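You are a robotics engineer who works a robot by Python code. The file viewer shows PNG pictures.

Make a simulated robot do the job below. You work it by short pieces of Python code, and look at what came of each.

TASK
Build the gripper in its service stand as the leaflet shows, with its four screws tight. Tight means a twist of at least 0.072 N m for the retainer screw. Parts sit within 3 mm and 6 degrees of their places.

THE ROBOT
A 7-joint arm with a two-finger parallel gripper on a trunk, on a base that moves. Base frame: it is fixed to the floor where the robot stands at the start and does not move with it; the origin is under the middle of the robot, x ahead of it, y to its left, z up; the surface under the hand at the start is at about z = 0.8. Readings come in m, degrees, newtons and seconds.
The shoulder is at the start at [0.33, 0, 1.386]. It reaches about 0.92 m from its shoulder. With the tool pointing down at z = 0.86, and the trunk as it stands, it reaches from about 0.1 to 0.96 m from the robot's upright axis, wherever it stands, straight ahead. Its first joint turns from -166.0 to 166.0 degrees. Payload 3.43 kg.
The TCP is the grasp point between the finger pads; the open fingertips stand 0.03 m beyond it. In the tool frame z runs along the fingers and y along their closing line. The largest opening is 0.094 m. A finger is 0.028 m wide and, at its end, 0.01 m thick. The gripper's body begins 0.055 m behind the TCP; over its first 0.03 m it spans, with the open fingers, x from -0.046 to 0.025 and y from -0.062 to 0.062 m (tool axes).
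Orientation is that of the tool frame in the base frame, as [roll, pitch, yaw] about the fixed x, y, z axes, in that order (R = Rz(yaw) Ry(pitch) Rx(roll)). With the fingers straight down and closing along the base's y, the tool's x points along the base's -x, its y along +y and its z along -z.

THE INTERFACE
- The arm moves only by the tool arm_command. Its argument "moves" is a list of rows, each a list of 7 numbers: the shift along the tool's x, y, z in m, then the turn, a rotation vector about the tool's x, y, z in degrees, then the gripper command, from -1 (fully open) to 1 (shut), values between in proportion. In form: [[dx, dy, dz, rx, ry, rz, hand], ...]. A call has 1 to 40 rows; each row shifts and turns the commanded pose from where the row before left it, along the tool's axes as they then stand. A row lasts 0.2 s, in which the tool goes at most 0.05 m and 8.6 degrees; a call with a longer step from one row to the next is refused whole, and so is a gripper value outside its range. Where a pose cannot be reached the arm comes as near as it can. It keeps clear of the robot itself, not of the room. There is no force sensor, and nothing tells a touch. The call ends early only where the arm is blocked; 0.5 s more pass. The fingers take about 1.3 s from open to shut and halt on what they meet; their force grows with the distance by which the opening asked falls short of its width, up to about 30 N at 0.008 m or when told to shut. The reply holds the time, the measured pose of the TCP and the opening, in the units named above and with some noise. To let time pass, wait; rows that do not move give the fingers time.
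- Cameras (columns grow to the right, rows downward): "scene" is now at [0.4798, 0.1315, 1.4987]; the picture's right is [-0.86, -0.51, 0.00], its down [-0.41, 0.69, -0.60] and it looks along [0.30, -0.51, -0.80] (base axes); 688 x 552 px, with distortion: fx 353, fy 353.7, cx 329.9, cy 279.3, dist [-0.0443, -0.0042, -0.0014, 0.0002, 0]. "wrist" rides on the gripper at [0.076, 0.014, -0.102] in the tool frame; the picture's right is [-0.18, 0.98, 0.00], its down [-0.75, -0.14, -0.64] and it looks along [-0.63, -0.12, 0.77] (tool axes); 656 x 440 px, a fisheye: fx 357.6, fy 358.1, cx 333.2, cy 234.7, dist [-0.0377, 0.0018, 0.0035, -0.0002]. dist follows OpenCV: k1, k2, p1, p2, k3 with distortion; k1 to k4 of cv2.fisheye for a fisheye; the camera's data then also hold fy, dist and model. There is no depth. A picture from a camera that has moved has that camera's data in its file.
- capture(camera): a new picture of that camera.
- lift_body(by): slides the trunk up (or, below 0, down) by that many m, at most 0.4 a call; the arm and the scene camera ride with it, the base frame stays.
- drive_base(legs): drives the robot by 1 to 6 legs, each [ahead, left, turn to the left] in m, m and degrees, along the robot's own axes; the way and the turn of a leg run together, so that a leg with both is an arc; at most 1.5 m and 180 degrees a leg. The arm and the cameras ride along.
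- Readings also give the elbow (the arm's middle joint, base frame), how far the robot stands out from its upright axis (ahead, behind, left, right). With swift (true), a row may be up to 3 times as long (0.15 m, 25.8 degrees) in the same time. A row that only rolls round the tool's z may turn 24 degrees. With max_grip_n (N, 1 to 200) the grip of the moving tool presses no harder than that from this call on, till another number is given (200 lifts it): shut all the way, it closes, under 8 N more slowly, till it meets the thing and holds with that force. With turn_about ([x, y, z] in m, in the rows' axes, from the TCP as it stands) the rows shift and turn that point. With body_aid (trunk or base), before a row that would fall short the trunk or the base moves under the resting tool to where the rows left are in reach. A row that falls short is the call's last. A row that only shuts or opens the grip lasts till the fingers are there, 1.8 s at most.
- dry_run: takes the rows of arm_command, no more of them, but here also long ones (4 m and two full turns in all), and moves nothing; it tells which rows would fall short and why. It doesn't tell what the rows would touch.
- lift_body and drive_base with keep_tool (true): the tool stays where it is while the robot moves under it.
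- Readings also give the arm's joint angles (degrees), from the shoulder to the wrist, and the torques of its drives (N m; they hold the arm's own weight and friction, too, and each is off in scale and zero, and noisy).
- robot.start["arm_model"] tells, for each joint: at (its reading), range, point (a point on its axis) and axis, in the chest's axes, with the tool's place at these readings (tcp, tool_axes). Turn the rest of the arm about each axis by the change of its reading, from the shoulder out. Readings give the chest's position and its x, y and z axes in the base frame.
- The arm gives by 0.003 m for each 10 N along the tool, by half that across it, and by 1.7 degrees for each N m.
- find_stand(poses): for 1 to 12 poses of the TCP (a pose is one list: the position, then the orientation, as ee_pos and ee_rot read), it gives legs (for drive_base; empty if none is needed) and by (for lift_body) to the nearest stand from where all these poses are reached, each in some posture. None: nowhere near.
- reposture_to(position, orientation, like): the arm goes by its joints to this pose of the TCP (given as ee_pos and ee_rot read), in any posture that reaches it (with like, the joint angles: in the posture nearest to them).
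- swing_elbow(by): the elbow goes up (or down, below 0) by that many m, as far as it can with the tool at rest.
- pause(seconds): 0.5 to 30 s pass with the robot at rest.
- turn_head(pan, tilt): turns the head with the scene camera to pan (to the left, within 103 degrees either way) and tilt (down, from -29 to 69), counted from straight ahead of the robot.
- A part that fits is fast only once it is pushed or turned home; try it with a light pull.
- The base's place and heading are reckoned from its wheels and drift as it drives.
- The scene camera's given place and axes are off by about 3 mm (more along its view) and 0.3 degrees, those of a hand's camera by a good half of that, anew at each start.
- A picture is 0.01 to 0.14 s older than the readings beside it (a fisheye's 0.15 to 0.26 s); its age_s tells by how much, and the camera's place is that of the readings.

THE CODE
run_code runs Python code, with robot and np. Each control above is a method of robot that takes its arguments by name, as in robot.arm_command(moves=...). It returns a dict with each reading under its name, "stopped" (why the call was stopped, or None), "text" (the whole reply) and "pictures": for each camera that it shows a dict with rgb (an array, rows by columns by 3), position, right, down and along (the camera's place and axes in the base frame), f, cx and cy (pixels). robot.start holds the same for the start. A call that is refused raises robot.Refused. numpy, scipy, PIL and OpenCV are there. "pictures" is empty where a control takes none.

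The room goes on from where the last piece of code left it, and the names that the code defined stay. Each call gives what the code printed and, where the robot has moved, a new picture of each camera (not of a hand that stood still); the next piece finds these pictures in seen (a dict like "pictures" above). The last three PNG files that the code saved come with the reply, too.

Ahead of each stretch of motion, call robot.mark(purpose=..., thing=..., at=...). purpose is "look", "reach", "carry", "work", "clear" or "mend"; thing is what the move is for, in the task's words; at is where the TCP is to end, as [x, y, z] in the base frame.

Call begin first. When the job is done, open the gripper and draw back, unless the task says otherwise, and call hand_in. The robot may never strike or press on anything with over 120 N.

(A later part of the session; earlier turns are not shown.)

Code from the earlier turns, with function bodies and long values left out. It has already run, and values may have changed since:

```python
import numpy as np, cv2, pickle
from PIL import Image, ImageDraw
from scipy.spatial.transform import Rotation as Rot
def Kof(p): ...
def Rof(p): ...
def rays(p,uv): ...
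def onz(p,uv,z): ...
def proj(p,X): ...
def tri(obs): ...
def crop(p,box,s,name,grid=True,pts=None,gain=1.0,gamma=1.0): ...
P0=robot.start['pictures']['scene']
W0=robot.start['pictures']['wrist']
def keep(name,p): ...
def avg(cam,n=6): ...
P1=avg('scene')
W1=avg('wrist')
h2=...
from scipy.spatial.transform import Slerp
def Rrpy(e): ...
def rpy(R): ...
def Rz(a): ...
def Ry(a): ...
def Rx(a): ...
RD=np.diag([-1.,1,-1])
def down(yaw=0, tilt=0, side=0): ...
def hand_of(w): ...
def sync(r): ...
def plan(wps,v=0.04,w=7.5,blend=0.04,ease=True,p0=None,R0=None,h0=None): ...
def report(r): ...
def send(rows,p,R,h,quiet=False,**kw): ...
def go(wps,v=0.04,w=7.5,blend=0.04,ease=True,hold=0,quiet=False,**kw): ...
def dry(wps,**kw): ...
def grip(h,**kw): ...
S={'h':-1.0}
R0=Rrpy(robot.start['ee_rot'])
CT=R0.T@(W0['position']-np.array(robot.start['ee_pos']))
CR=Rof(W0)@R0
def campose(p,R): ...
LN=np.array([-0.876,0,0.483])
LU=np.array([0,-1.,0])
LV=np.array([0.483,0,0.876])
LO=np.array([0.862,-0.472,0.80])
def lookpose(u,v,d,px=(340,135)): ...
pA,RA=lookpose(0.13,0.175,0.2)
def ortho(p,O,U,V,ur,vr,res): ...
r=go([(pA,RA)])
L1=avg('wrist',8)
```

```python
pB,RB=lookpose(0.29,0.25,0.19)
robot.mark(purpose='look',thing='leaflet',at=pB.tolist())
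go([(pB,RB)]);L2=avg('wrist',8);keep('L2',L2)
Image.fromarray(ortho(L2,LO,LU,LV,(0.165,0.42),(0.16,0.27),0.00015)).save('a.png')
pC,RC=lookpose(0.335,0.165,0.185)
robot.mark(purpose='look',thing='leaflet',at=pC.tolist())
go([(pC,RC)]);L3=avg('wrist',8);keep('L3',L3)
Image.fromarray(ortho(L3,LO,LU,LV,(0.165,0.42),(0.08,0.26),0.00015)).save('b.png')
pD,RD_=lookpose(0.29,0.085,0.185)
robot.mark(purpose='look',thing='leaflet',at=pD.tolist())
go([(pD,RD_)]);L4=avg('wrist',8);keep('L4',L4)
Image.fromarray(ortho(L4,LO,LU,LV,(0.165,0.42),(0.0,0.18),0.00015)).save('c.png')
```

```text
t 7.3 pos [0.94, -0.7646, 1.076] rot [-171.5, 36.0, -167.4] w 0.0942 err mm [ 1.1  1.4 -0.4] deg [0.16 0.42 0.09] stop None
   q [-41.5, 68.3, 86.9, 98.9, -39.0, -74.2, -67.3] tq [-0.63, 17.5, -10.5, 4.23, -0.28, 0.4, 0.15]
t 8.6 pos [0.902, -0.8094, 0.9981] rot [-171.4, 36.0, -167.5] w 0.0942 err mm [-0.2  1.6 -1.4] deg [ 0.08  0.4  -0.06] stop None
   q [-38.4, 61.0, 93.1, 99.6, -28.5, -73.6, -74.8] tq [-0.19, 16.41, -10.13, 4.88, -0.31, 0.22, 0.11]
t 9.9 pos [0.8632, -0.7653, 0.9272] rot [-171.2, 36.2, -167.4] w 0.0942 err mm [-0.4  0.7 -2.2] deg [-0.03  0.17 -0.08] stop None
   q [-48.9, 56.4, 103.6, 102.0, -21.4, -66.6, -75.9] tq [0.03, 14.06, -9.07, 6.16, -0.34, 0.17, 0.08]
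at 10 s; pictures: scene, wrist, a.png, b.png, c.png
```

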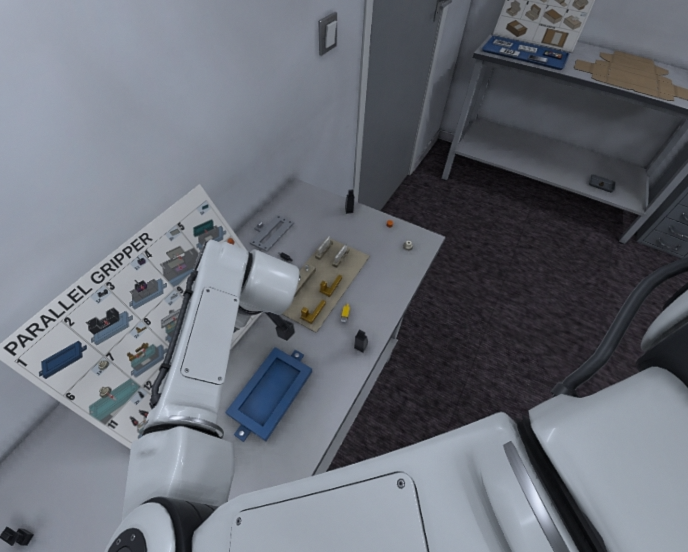

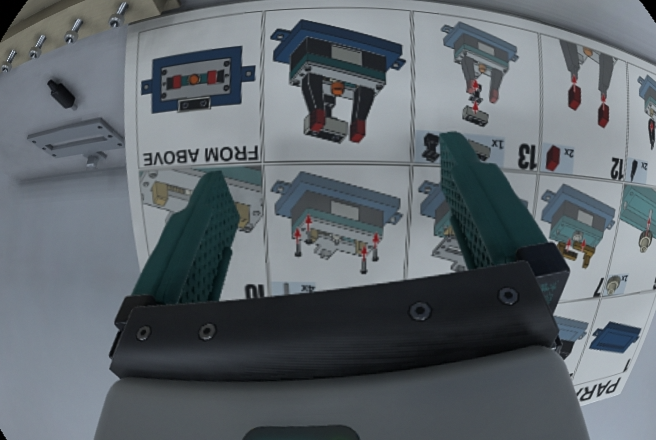

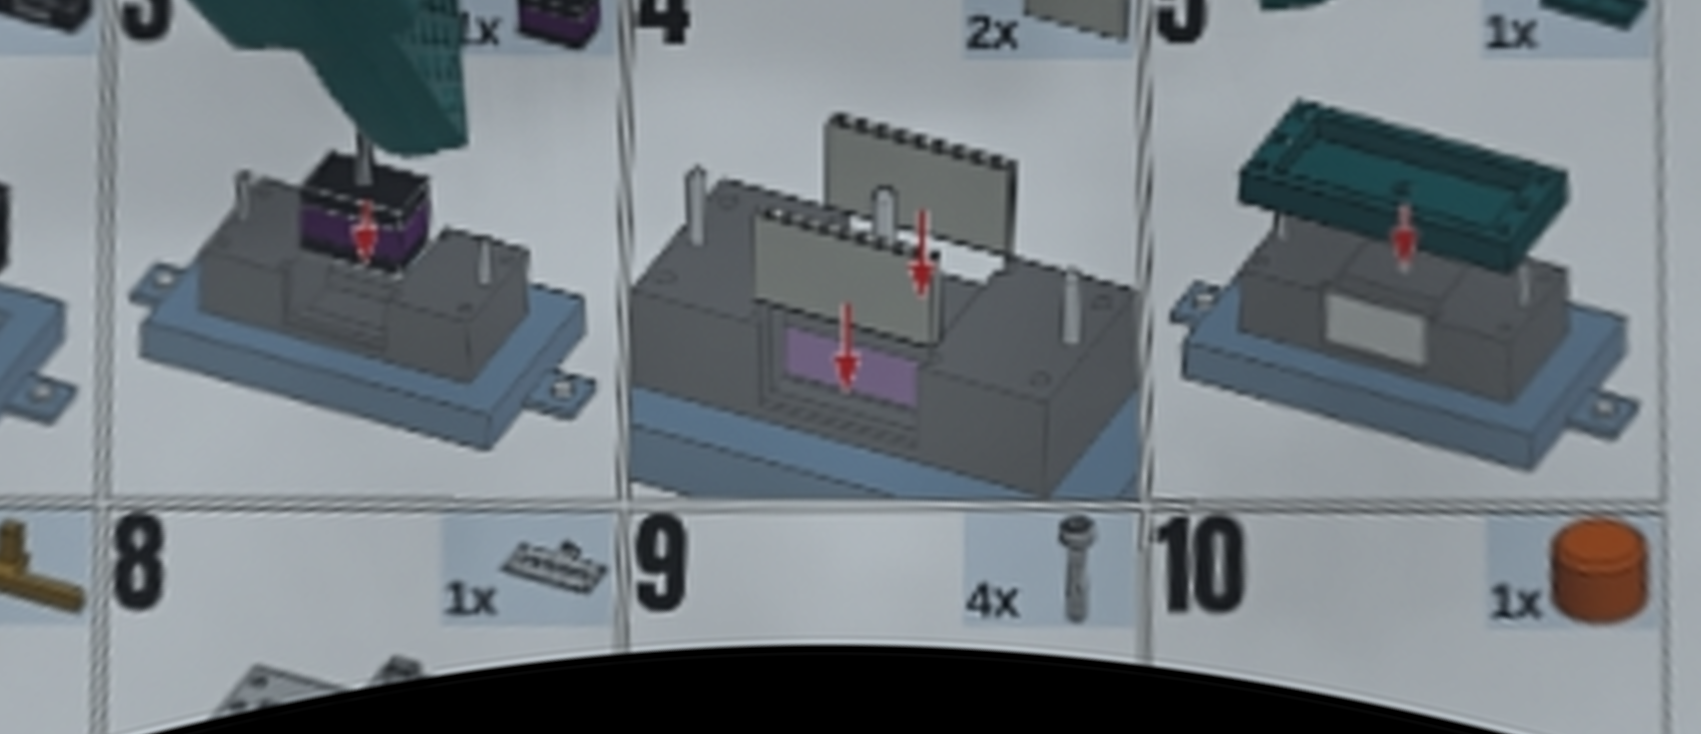

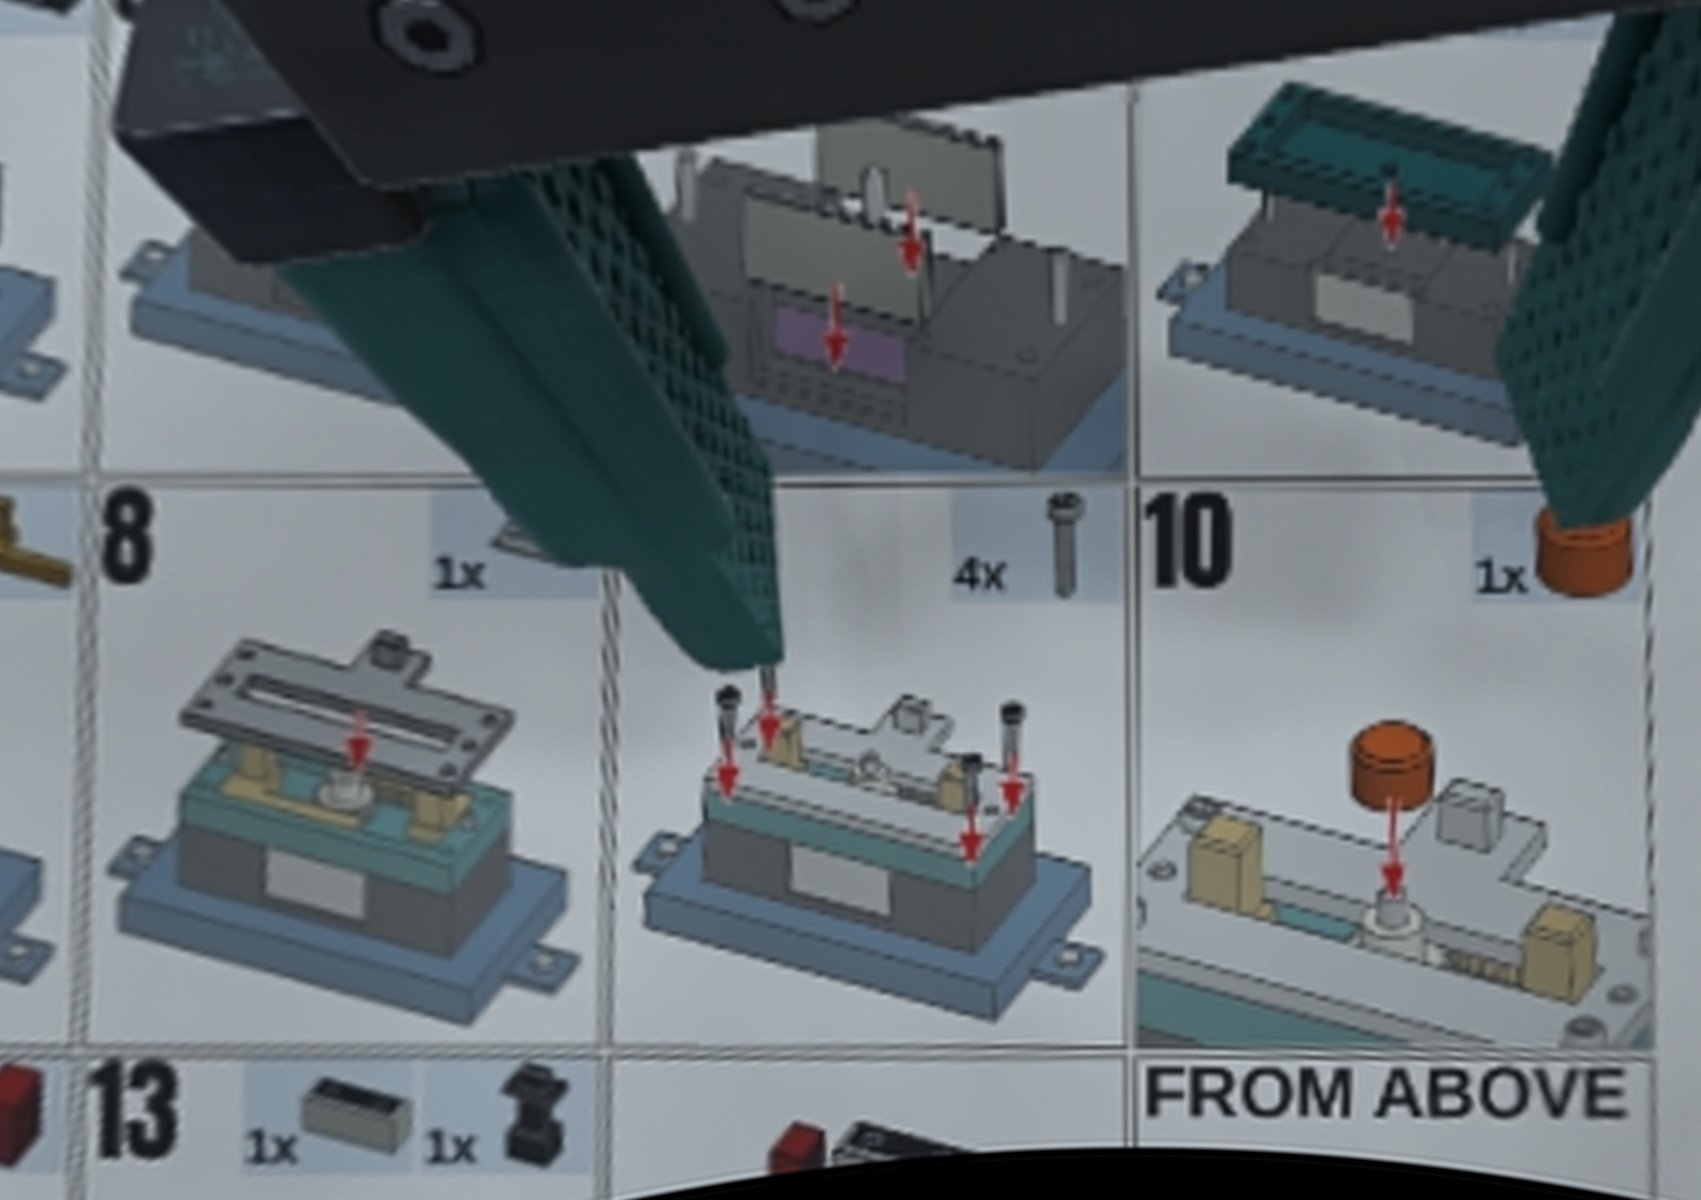

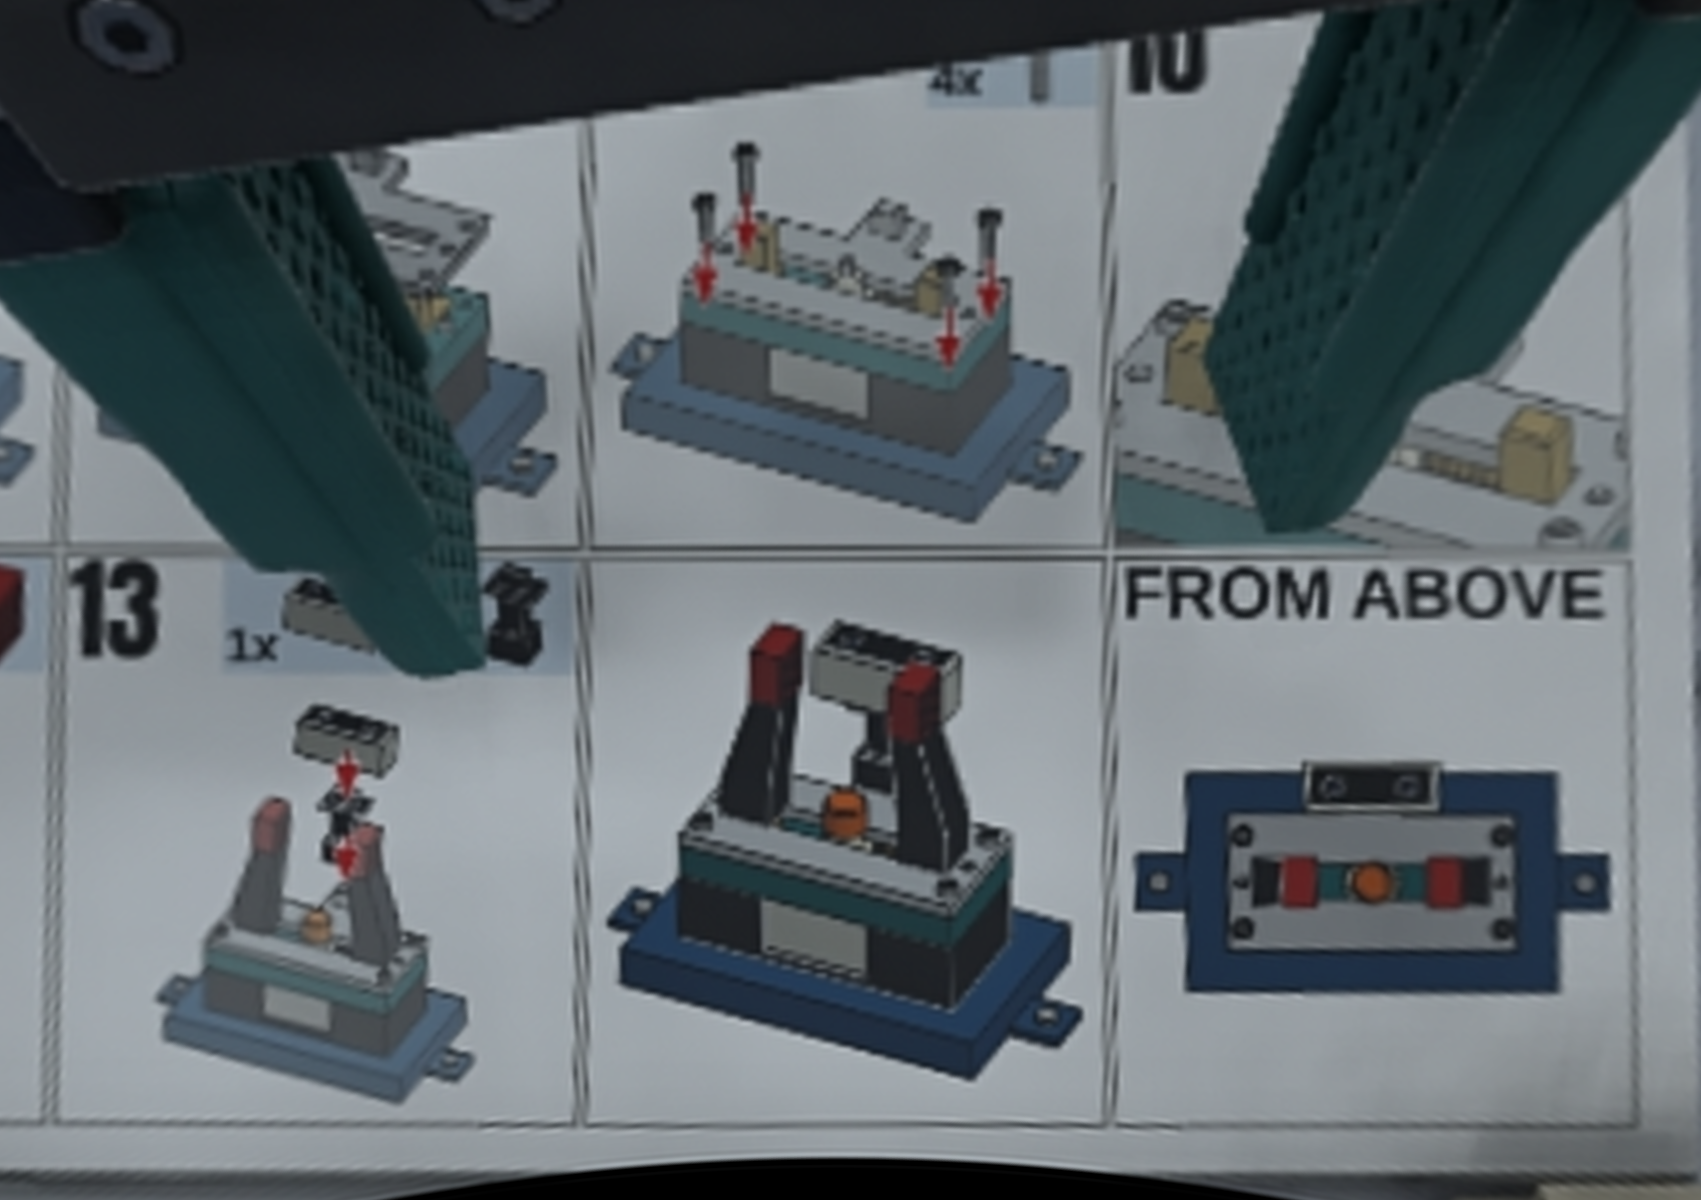

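```python
for L,(p,R) in zip((L1,L2,L3,L4),((pA,RA),(pB,RB),(pC,RC),(pD,RD_))):
    Rt=(CR.T@Rof(L)).T
    print(((L['position']-Rt@CT-p)*1000).round(2),np.degrees(Rot.from_matrix(Rt@R.T).as_rotvec()).round(2))
print(seen['wrist']['position'],L4['position'],seen['wrist']['along'],L4['along'])
pE,RE=lookpose(0.105,0.083,0.18)
robot.mark(purpose='look',thing='leaflet',at=pE.tolist())
r=go([(pE,RE)]);L5=avg('wrist',8);keep('L5',L5);print(r['text'])
Image.fromarray(ortho(L5,LO,LU,LV,(0.0,0.255),(0.0,0.18),0.00015)).save('a.png')
```

```text
[-1.07  1.14  1.95] [-0.18  0.22 -0.25]
[1.28 1.61 0.91] [-0.09  0.34 -0.11]
[-0.    0.48 -1.29] [-0.03  0.28 -0.05]
[-1.9   0.01 -1.09] [-0.13  0.32 -0.19]
[ 0.7393 -0.7615  0.9634] [ 0.7393 -0.7615  0.9634] [ 0.9734 -0.0216 -0.2281] [ 0.97340772 -0.02164238 -0.22805487]
t 11.4 pos [0.868, -0.5798, 0.926] rot [-171.2, 36.2, -167.5] w 0.0942 err mm [1.  1.2 0.7] deg [-0.03  0.17 -0.18] stop None
   q [-67.9, 68.1, 112.3, 96.7, -35.2, -44.3, -62.3] tq [-0.23, 16.23, -9.66, 4.0, -0.46, 0.35, 0.08]
time: 11.4
ee_pos: [0.868, -0.5798, 0.926]
ee_rot: [-171.2, 36.2, -167.5]
width: 0.0942
joint angles: [-67.9, 68.1, 112.3, 96.7, -35.2, -44.3, -62.3]
joint torques: [-0.23, 16.23, -9.66, 4.0, -0.46, 0.35, 0.08]
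elbow: [0.5184, -0.3812, 1.2342]
joints allow a turn about the tool's z of: [60.0, -180.0]
trunk travel left (down, up): [-0.581, 0.029]
robot x, y, heading: [0.0322, -0.6896, 0.5]
stands out: [0.872, 0.45, 0.378, 0.319]
chest position: [0.3619, -0.6834, 1.3859]
chest axes: [[0.9999, 0.0118, -0.0002], [-0.0118, 0.9999, -0.0002], [0.0002, 0.0002, 1.0]]
head pan, tilt: [-59.5, 53.3]
at 11 s; pictures: scene, wrist, a.png
```

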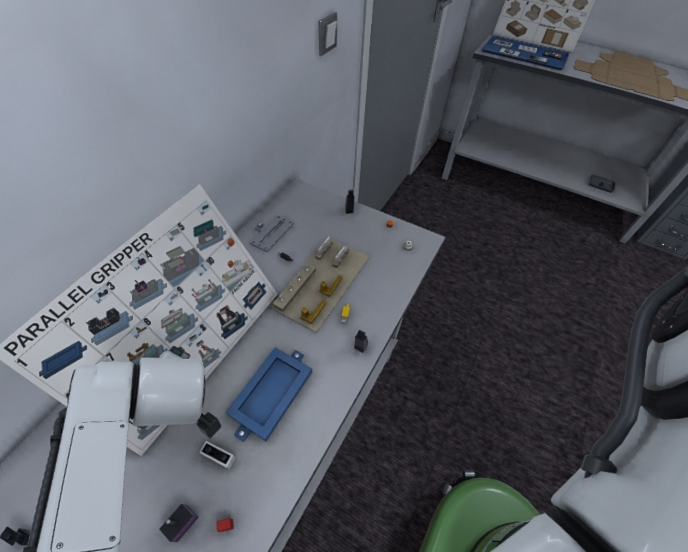

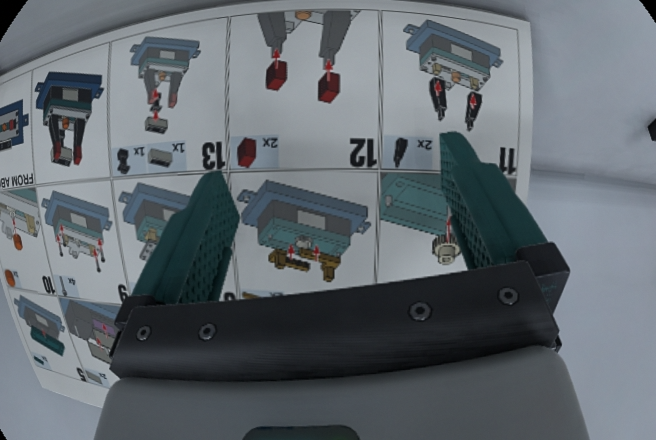

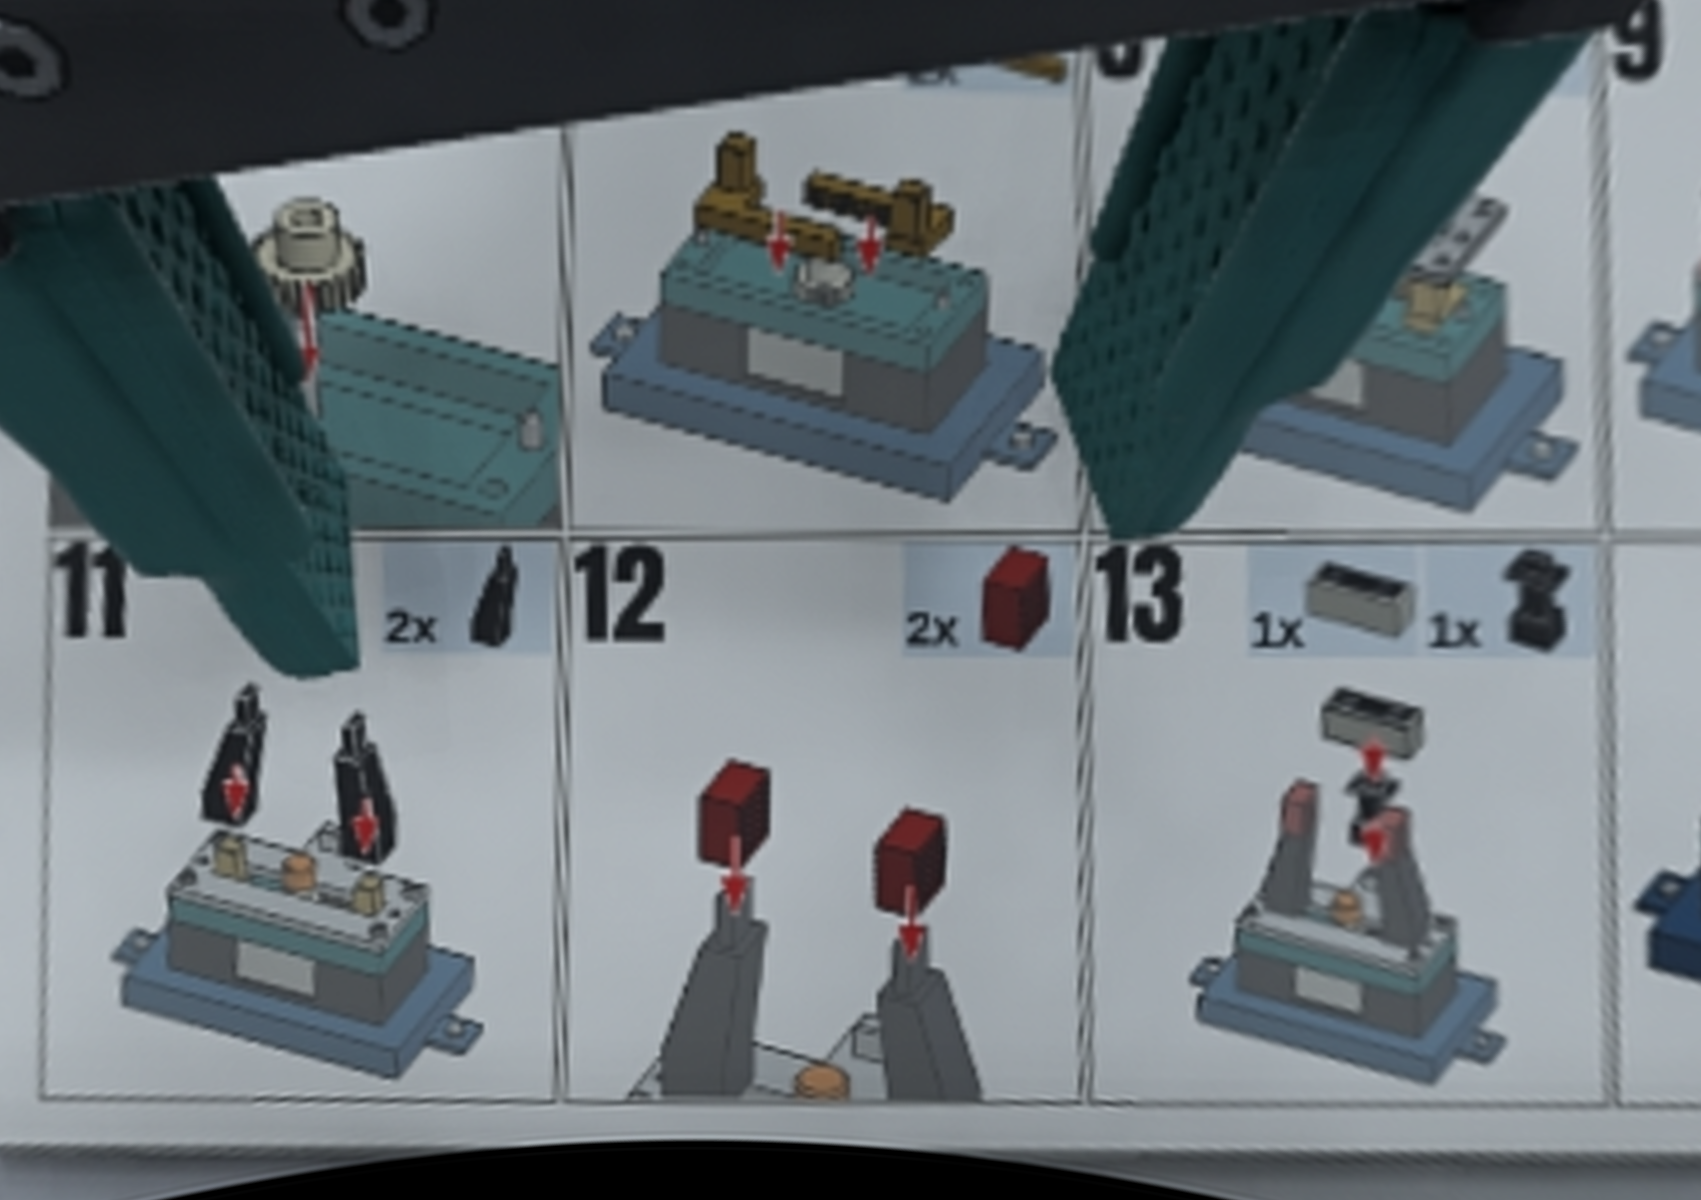

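```python
rs=[];cs=[]
for i in range(5):
    r=robot.pause(seconds=0.5);c=robot.capture(camera='wrist')['pictures']['wrist'];c2=robot.capture(camera='scene')['pictures']['scene']
    rs.append(r);cs.append(c)
    a=cv2.cvtColor(c['rgb'],cv2.COLOR_RGB2GRAY)[10:160,250:430].astype(np.float32);b=cv2.cvtColor(L5['rgb'],cv2.COLOR_RGB2GRAY)[10:160,250:430].astype(np.float32)
    print(r['time'],r['ee_pos'],r['ee_rot'],r['width'],r['joint angles'],r['joint torques'],r['chest position'],r['robot x, y, heading'])
    print('   ',c['position'],c['along'],c['right'],c2['position'],np.round(cv2.phaseCorrelate(a,b)[0],2))
print(L5['position'],L5['along'])
print(np.std(cs[0]['rgb'].astype(float)-cs[1]['rgb'].astype(float)))
```

```text
11.9 [0.868, -0.5797, 0.9258] [-171.4, 36.0, -167.5] 0.0942 [-67.9, 68.1, 112.3, 96.7, -35.1, -44.4, -62.4] [0.18, 15.69, -9.8, 4.35, -0.38, 0.27, 0.05] [0.3619, -0.6834, 1.3859] [0.0322, -0.6895, 0.5]
    [ 0.745  -0.575   0.9605] [ 0.9737 -0.0207 -0.227 ] [ 0.0191  0.9998 -0.0096] [ 0.5107 -0.5489  1.4995] [18.51 -0.21]
12.4 [0.8679, -0.5799, 0.9257] [-171.4, 36.0, -167.5] 0.0942 [-67.9, 68.1, 112.3, 96.8, -35.1, -44.4, -62.4] [-0.01, 16.04, -9.9, 4.18, -0.41, 0.35, 0.06] [0.3619, -0.6834, 1.3859] [0.0322, -0.6895, 0.5]
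    [ 0.745  -0.5752  0.9604] [ 0.9737 -0.0206 -0.2272] [ 0.019   0.9998 -0.0097] [ 0.5107 -0.549   1.4995] [17.61 -0.2 ]
12.9 [0.8679, -0.58, 0.9257] [-171.4, 36.0, -167.5] 0.0942 [-67.9, 68.1, 112.3, 96.8, -35.1, -44.4, -62.4] [-0.04, 16.38, -9.61, 4.19, -0.45, 0.39, 0.09] [0.3619, -0.6835, 1.3859] [0.0322, -0.6895, 0.5]
    [ 0.745  -0.5752  0.9604] [ 0.9737 -0.0206 -0.2272] [ 0.019   0.9998 -0.0097] [ 0.5107 -0.549   1.4995] [17.6  -0.23]
13.4 [0.8679, -0.5799, 0.9258] [-171.4, 36.0, -167.5] 0.0942 [-67.9, 68.1, 112.3, 96.8, -35.1, -44.4, -62.4] [0.03, 16.08, -9.66, 4.01, -0.47, 0.38, 0.09] [0.3619, -0.6835, 1.3859] [0.0322, -0.6895, 0.5]
    [ 0.745  -0.5752  0.9605] [ 0.9737 -0.0206 -0.2272] [ 0.019   0.9998 -0.0096] [ 0.5107 -0.549   1.4995] [17.7 -0.2]
13.9 [0.8679, -0.5799, 0.9257] [-171.4, 36.0, -167.5] 0.0942 [-67.9, 68.1, 112.3, 96.8, -35.1, -44.4, -62.4] [0.0, 15.97, -9.93, 4.34, -0.43, 0.35, 0.07] [0.3619, -0.6835, 1.3859] [0.0322, -0.6895, 0.5]
    [ 0.745  -0.5752  0.9605] [ 0.9737 -0.0206 -0.2272] [ 0.019   0.9998 -0.0096] [ 0.5107 -0.549   1.4995] [17.7 -0.2]
[ 0.7453 -0.5753  0.9595] [ 0.97358556 -0.0236479  -0.22709454]
6.915253848142098
at 14 s; pictures: scene, wrist
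```

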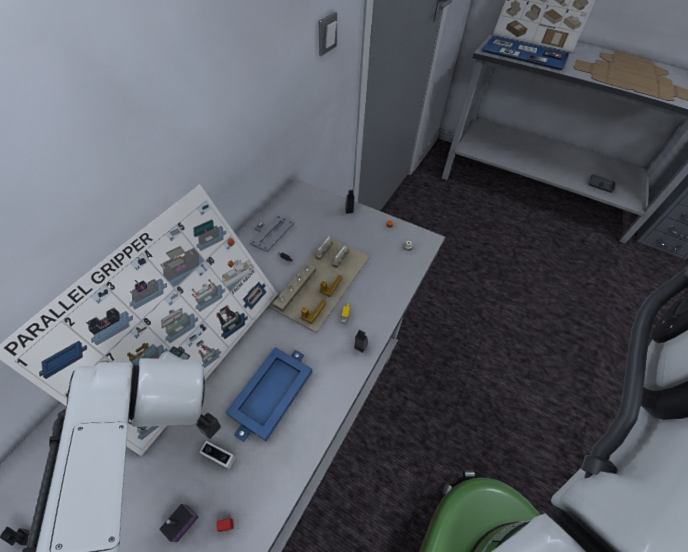

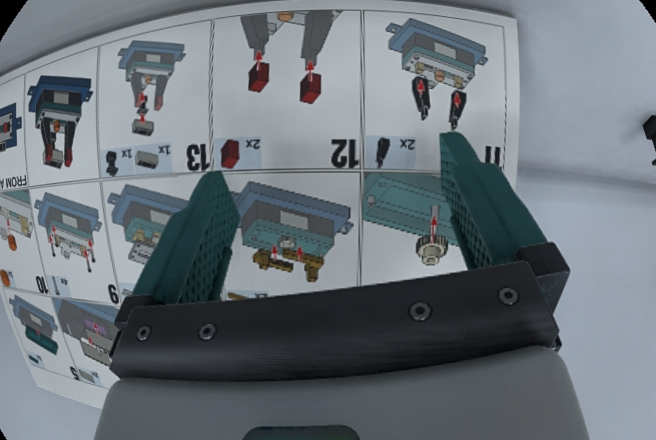

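```python
CAL=[]
def snap(name,cam='wrist',wait=0.8,n=6):
    r=robot.pause(seconds=wait) if wait else S['last']
    S['last']=r
    p=avg(cam,n);p['ee_pos']=np.array(r['ee_pos']);p['ee_R']=Rrpy(r['ee_rot']);p['width']=r['width'];p['q']=r['joint angles'];p['base']=r['robot x, y, heading']
    p['cmd_p']=S['p'].copy();p['cmd_R']=S['R'].copy()
    keep(name,p)
    if cam=='wrist':
        CAL.append((p['ee_R'].T@(p['position']-p['ee_pos']),Rof(p)@p['ee_R']))
        print(name,'ee',r['ee_pos'],r['ee_rot'],'w',r['width'],'err',((p['ee_pos']-S['p'])*1000).round(1),np.degrees(Rot.from_matrix(p['ee_R']@S['R'].T).as_rotvec()).round(2),'CT',(CAL[-1][0]*1000).round(1))
    return p
S['last']=rs[-1];L6=snap('L6',wait=0)
robot.mark(purpose='reach',thing='housing',at=[0.82,-0.17,1.03])
go([([0.72,-0.50,1.03],down(0))])
r=robot.drive_base(legs=[[0.10,0.335,0]]);print(r['text'])
A1=snap('A1');sync(S['last'])
```

```text
L6 ee [0.8679, -0.5799, 0.9257] [-171.4, 36.0, -167.5] w 0.0942 err [0.9 1.1 0.4] [ 0.08  0.4  -0.06] CT [  75.8   16.2 -101.6]
t 16.1 pos [0.7204, -0.4993, 1.0295] rot [-179.9, -0.3, 179.9] w 0.0942 err mm [ 0.4  0.7 -0.5] deg [-0.1  0.3 -0.1] stop None
   q [-80.2, 82.3, 108.0, 106.0, -77.5, -75.4, -28.0] tq [0.36, 17.3, -9.89, 2.33, -1.05, -0.15, 0.03]
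time: 18.6
ee_pos: [0.8174, -0.1601, 1.0303]
ee_rot: [-179.9, -0.4, -179.8]
width: 0.0942
joint angles: [-80.2, 82.3, 108.0, 106.0, -77.5, -75.4, -28.0]
joint torques: [0.09, 17.07, -10.18, 2.52, -0.98, -0.08, 0.08]
elbow: [0.5542, 0.0133, 1.3262]
trunk travel left (down, up): [-0.584, 0.026]
robot x, y, heading: [0.1328, -0.3512, 1.0]
stands out: [0.772, 0.45, 0.426, 0.337]
chest position: [0.4608, -0.3437, 1.3887]
chest axes: [[0.9999, 0.0162, -0.0001], [-0.0162, 0.9999, -0.0002], [0.0001, 0.0002, 1.0]]
head pan, tilt: [-59.5, 53.3]
A1 ee [0.8174, -0.1603, 1.0303] [-180.0, -0.4, -179.8] w 0.0942 err [9.740e+01 3.397e+02 3.000e-01] [-0.   0.4  0.2] CT [  75.3   16.4 -102.2]
at 19 s; pictures: scene, wrist
```

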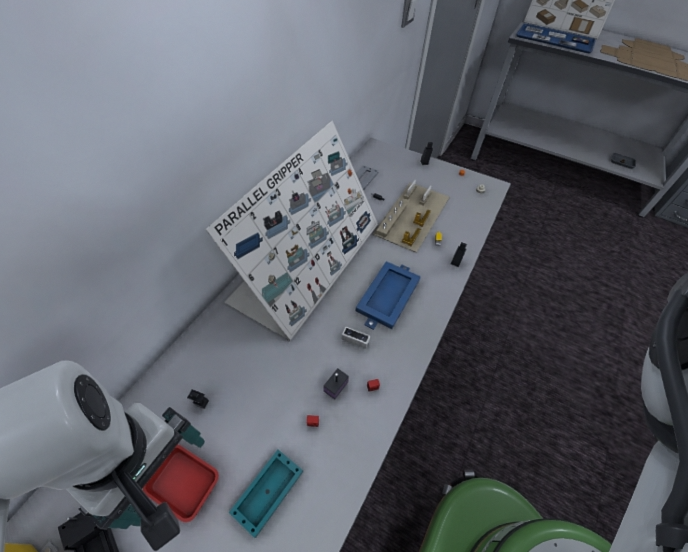

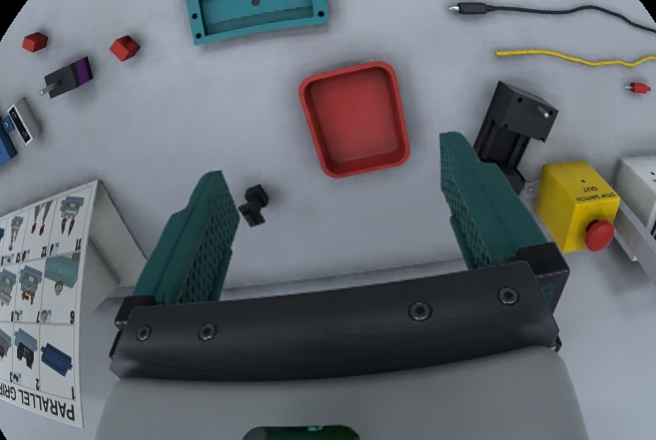

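```python
print(onz(A1,(523,107),0.84),onz(W0,(282,196),0.84),onz(W0,(274,248),0.84))
robot.mark(purpose='reach',thing='housing',at=[0.90,0.0,0.95])
go([([0.90,-0.005,0.96],down(0))])
A2=snap('A2')
crop(A2,(230,20,480,270),5,'a.png',gamma=0.6)
crop(A1,(440,60,600,220),6,'b.png',gamma=0.6)
```

```text
[0.86085642 0.01371254 0.84      ] [0.86916508 0.01934775 0.84      ] [ 0.94717721 -0.01388026  0.84      ]
t 21.0 pos [0.9026, -0.004, 0.9583] rot [-179.8, -0.2, -179.8] w 0.0942 err mm [ 2.6  1.  -1.7] deg [-0.2  0.2  0.2] stop None
   q [-73.1, 75.2, 105.9, 64.0, -83.2, -69.7, 6.6] tq [-0.64, 21.99, -9.25, 1.95, -0.86, -0.01, 0.05]
A2 ee [0.9024, -0.0043, 0.9586] [-180.0, -0.1, -179.8] w 0.0942 err [ 2.4  0.7 -1.4] [-0.   0.1  0.2] CT [  77.    16.6 -102.7]
at 22 s; pictures: scene, wrist, a.png, b.png
```

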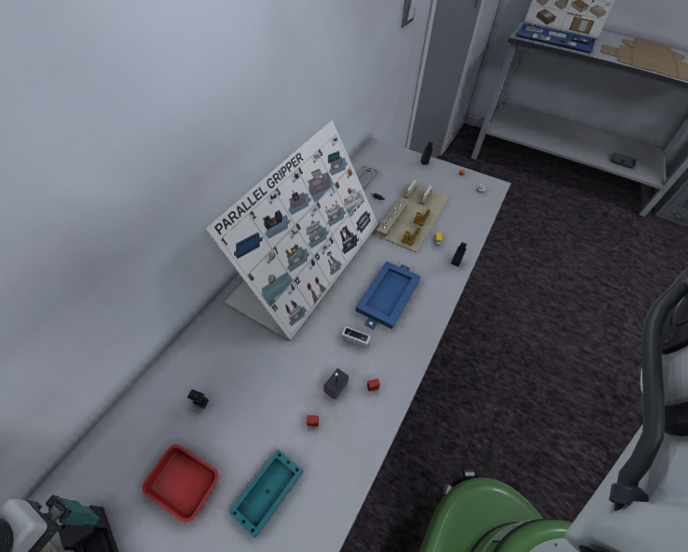

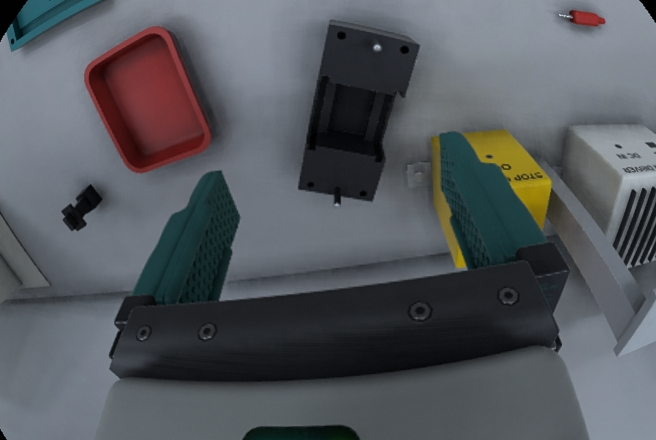

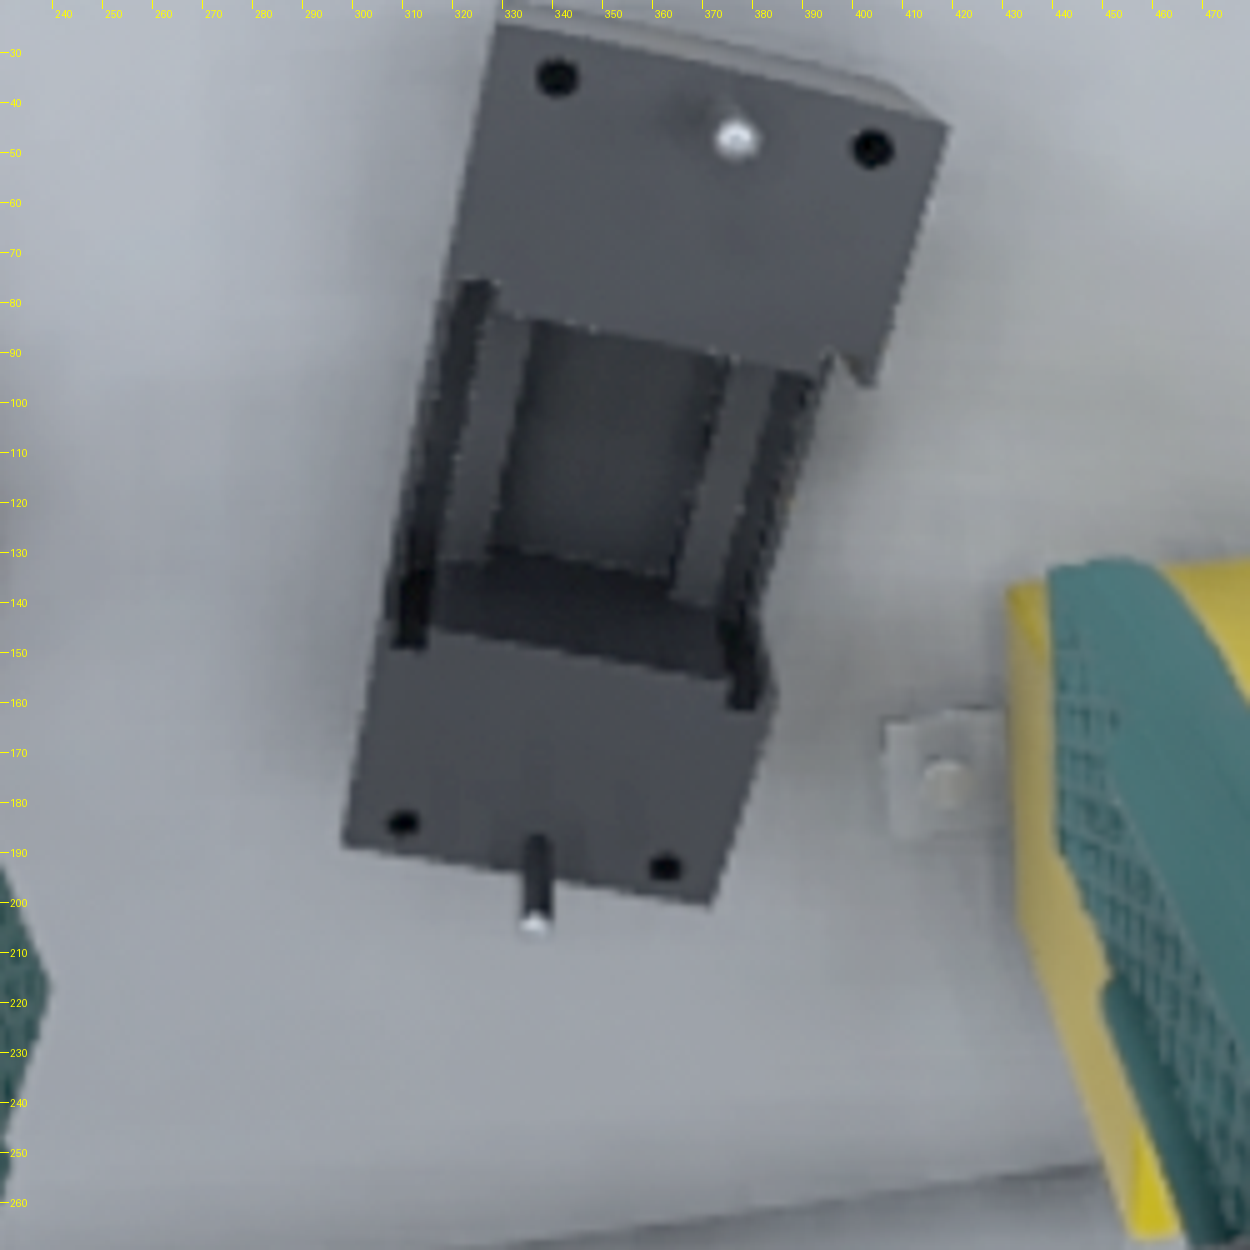

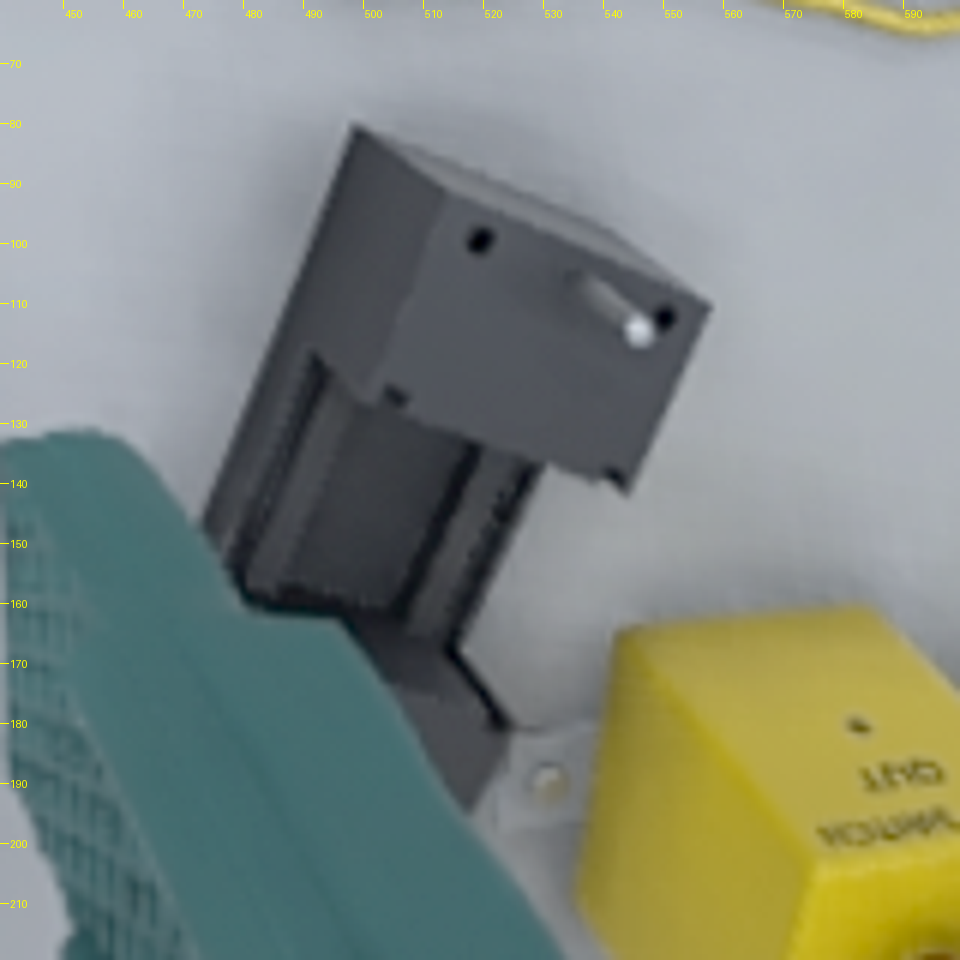

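```python
def z2p(box,s,X,Y): return (box[0]+X/s-.5,box[1]+Y/s-.5)
a=lambda X,Y:z2p((230,20),5,X,Y); b=lambda X,Y:z2p((440,60),6,X,Y)
for n,pa,pb in [('hole1',a(557,77),b(481,240)),('hole2',a(872,149),b(664,317)),('pin',a(736,138),b(638,329)),('c1',a(497,24),b(447,190)),('c2',a(951,126),b(713,307)),('c3',a(873,388),b(627,495)),('c4',a(778,688),b(511,732))]:
    print(n,tri([(A2,pa),(A1,pb)]))
print(onz(A1,b(355,123),0.8))
for z in(0.836,0.84):
  print(z,[onz(A2,a(*q),z).round(4)[:2] for q in[(497,24),(951,126),(712,908),(341,846),(557,77),(872,149),(665,867),(403,823)]])
```

```text
hole1 (array([0.85480926, 0.01116994, 0.83675474]), [array([ 0.2, -0.8]), array([-0.2,  0.5])])
hole2 (array([0.86961577, 0.0485145 , 0.836318  ]), [array([ 0.3, -0.9]), array([-0.2,  0.6])])
pin (array([0.86230472, 0.02977812, 0.85772428]), [array([ 0.2, -0.9]), array([-0.2,  0.5])])
c1 (array([0.84669001, 0.00527921, 0.83547964]), [array([ 0.3, -0.9]), array([-0.2,  0.6])])
c2 (array([0.86774902, 0.05891317, 0.83628249]), [array([ 0.2, -0.5]), array([-0.1,  0.3])])
c3 (array([0.90289923, 0.04490512, 0.83563272]), [array([ 0.1, -0.6]), array([-0.1,  0.4])])
c4 (array([0.94829987, 0.02678296, 0.83464652]), [array([-0.2,  1.3]), array([ 0.1, -0.9])])
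[0.84550896 0.00505978 0.8       ]
0.836 [array([0.8472, 0.005 ]), array([0.8681, 0.0588]), array([0.9828, 0.0129]), array([ 0.9616, -0.0403]), array([0.8554, 0.0109]), array([0.8703, 0.0483]), array([0.9741, 0.0068]), array([ 0.9594, -0.0303])]
0.84 [array([0.8468, 0.0052]), array([0.8674, 0.058 ]), array([0.98  , 0.0129]), array([ 0.9592, -0.0394]), array([0.8549, 0.011 ]), array([0.8695, 0.0477]), array([0.9714, 0.0069]), array([ 0.957 , -0.0296])]
at 22 s; pictures: none, as the robot has not moved
```

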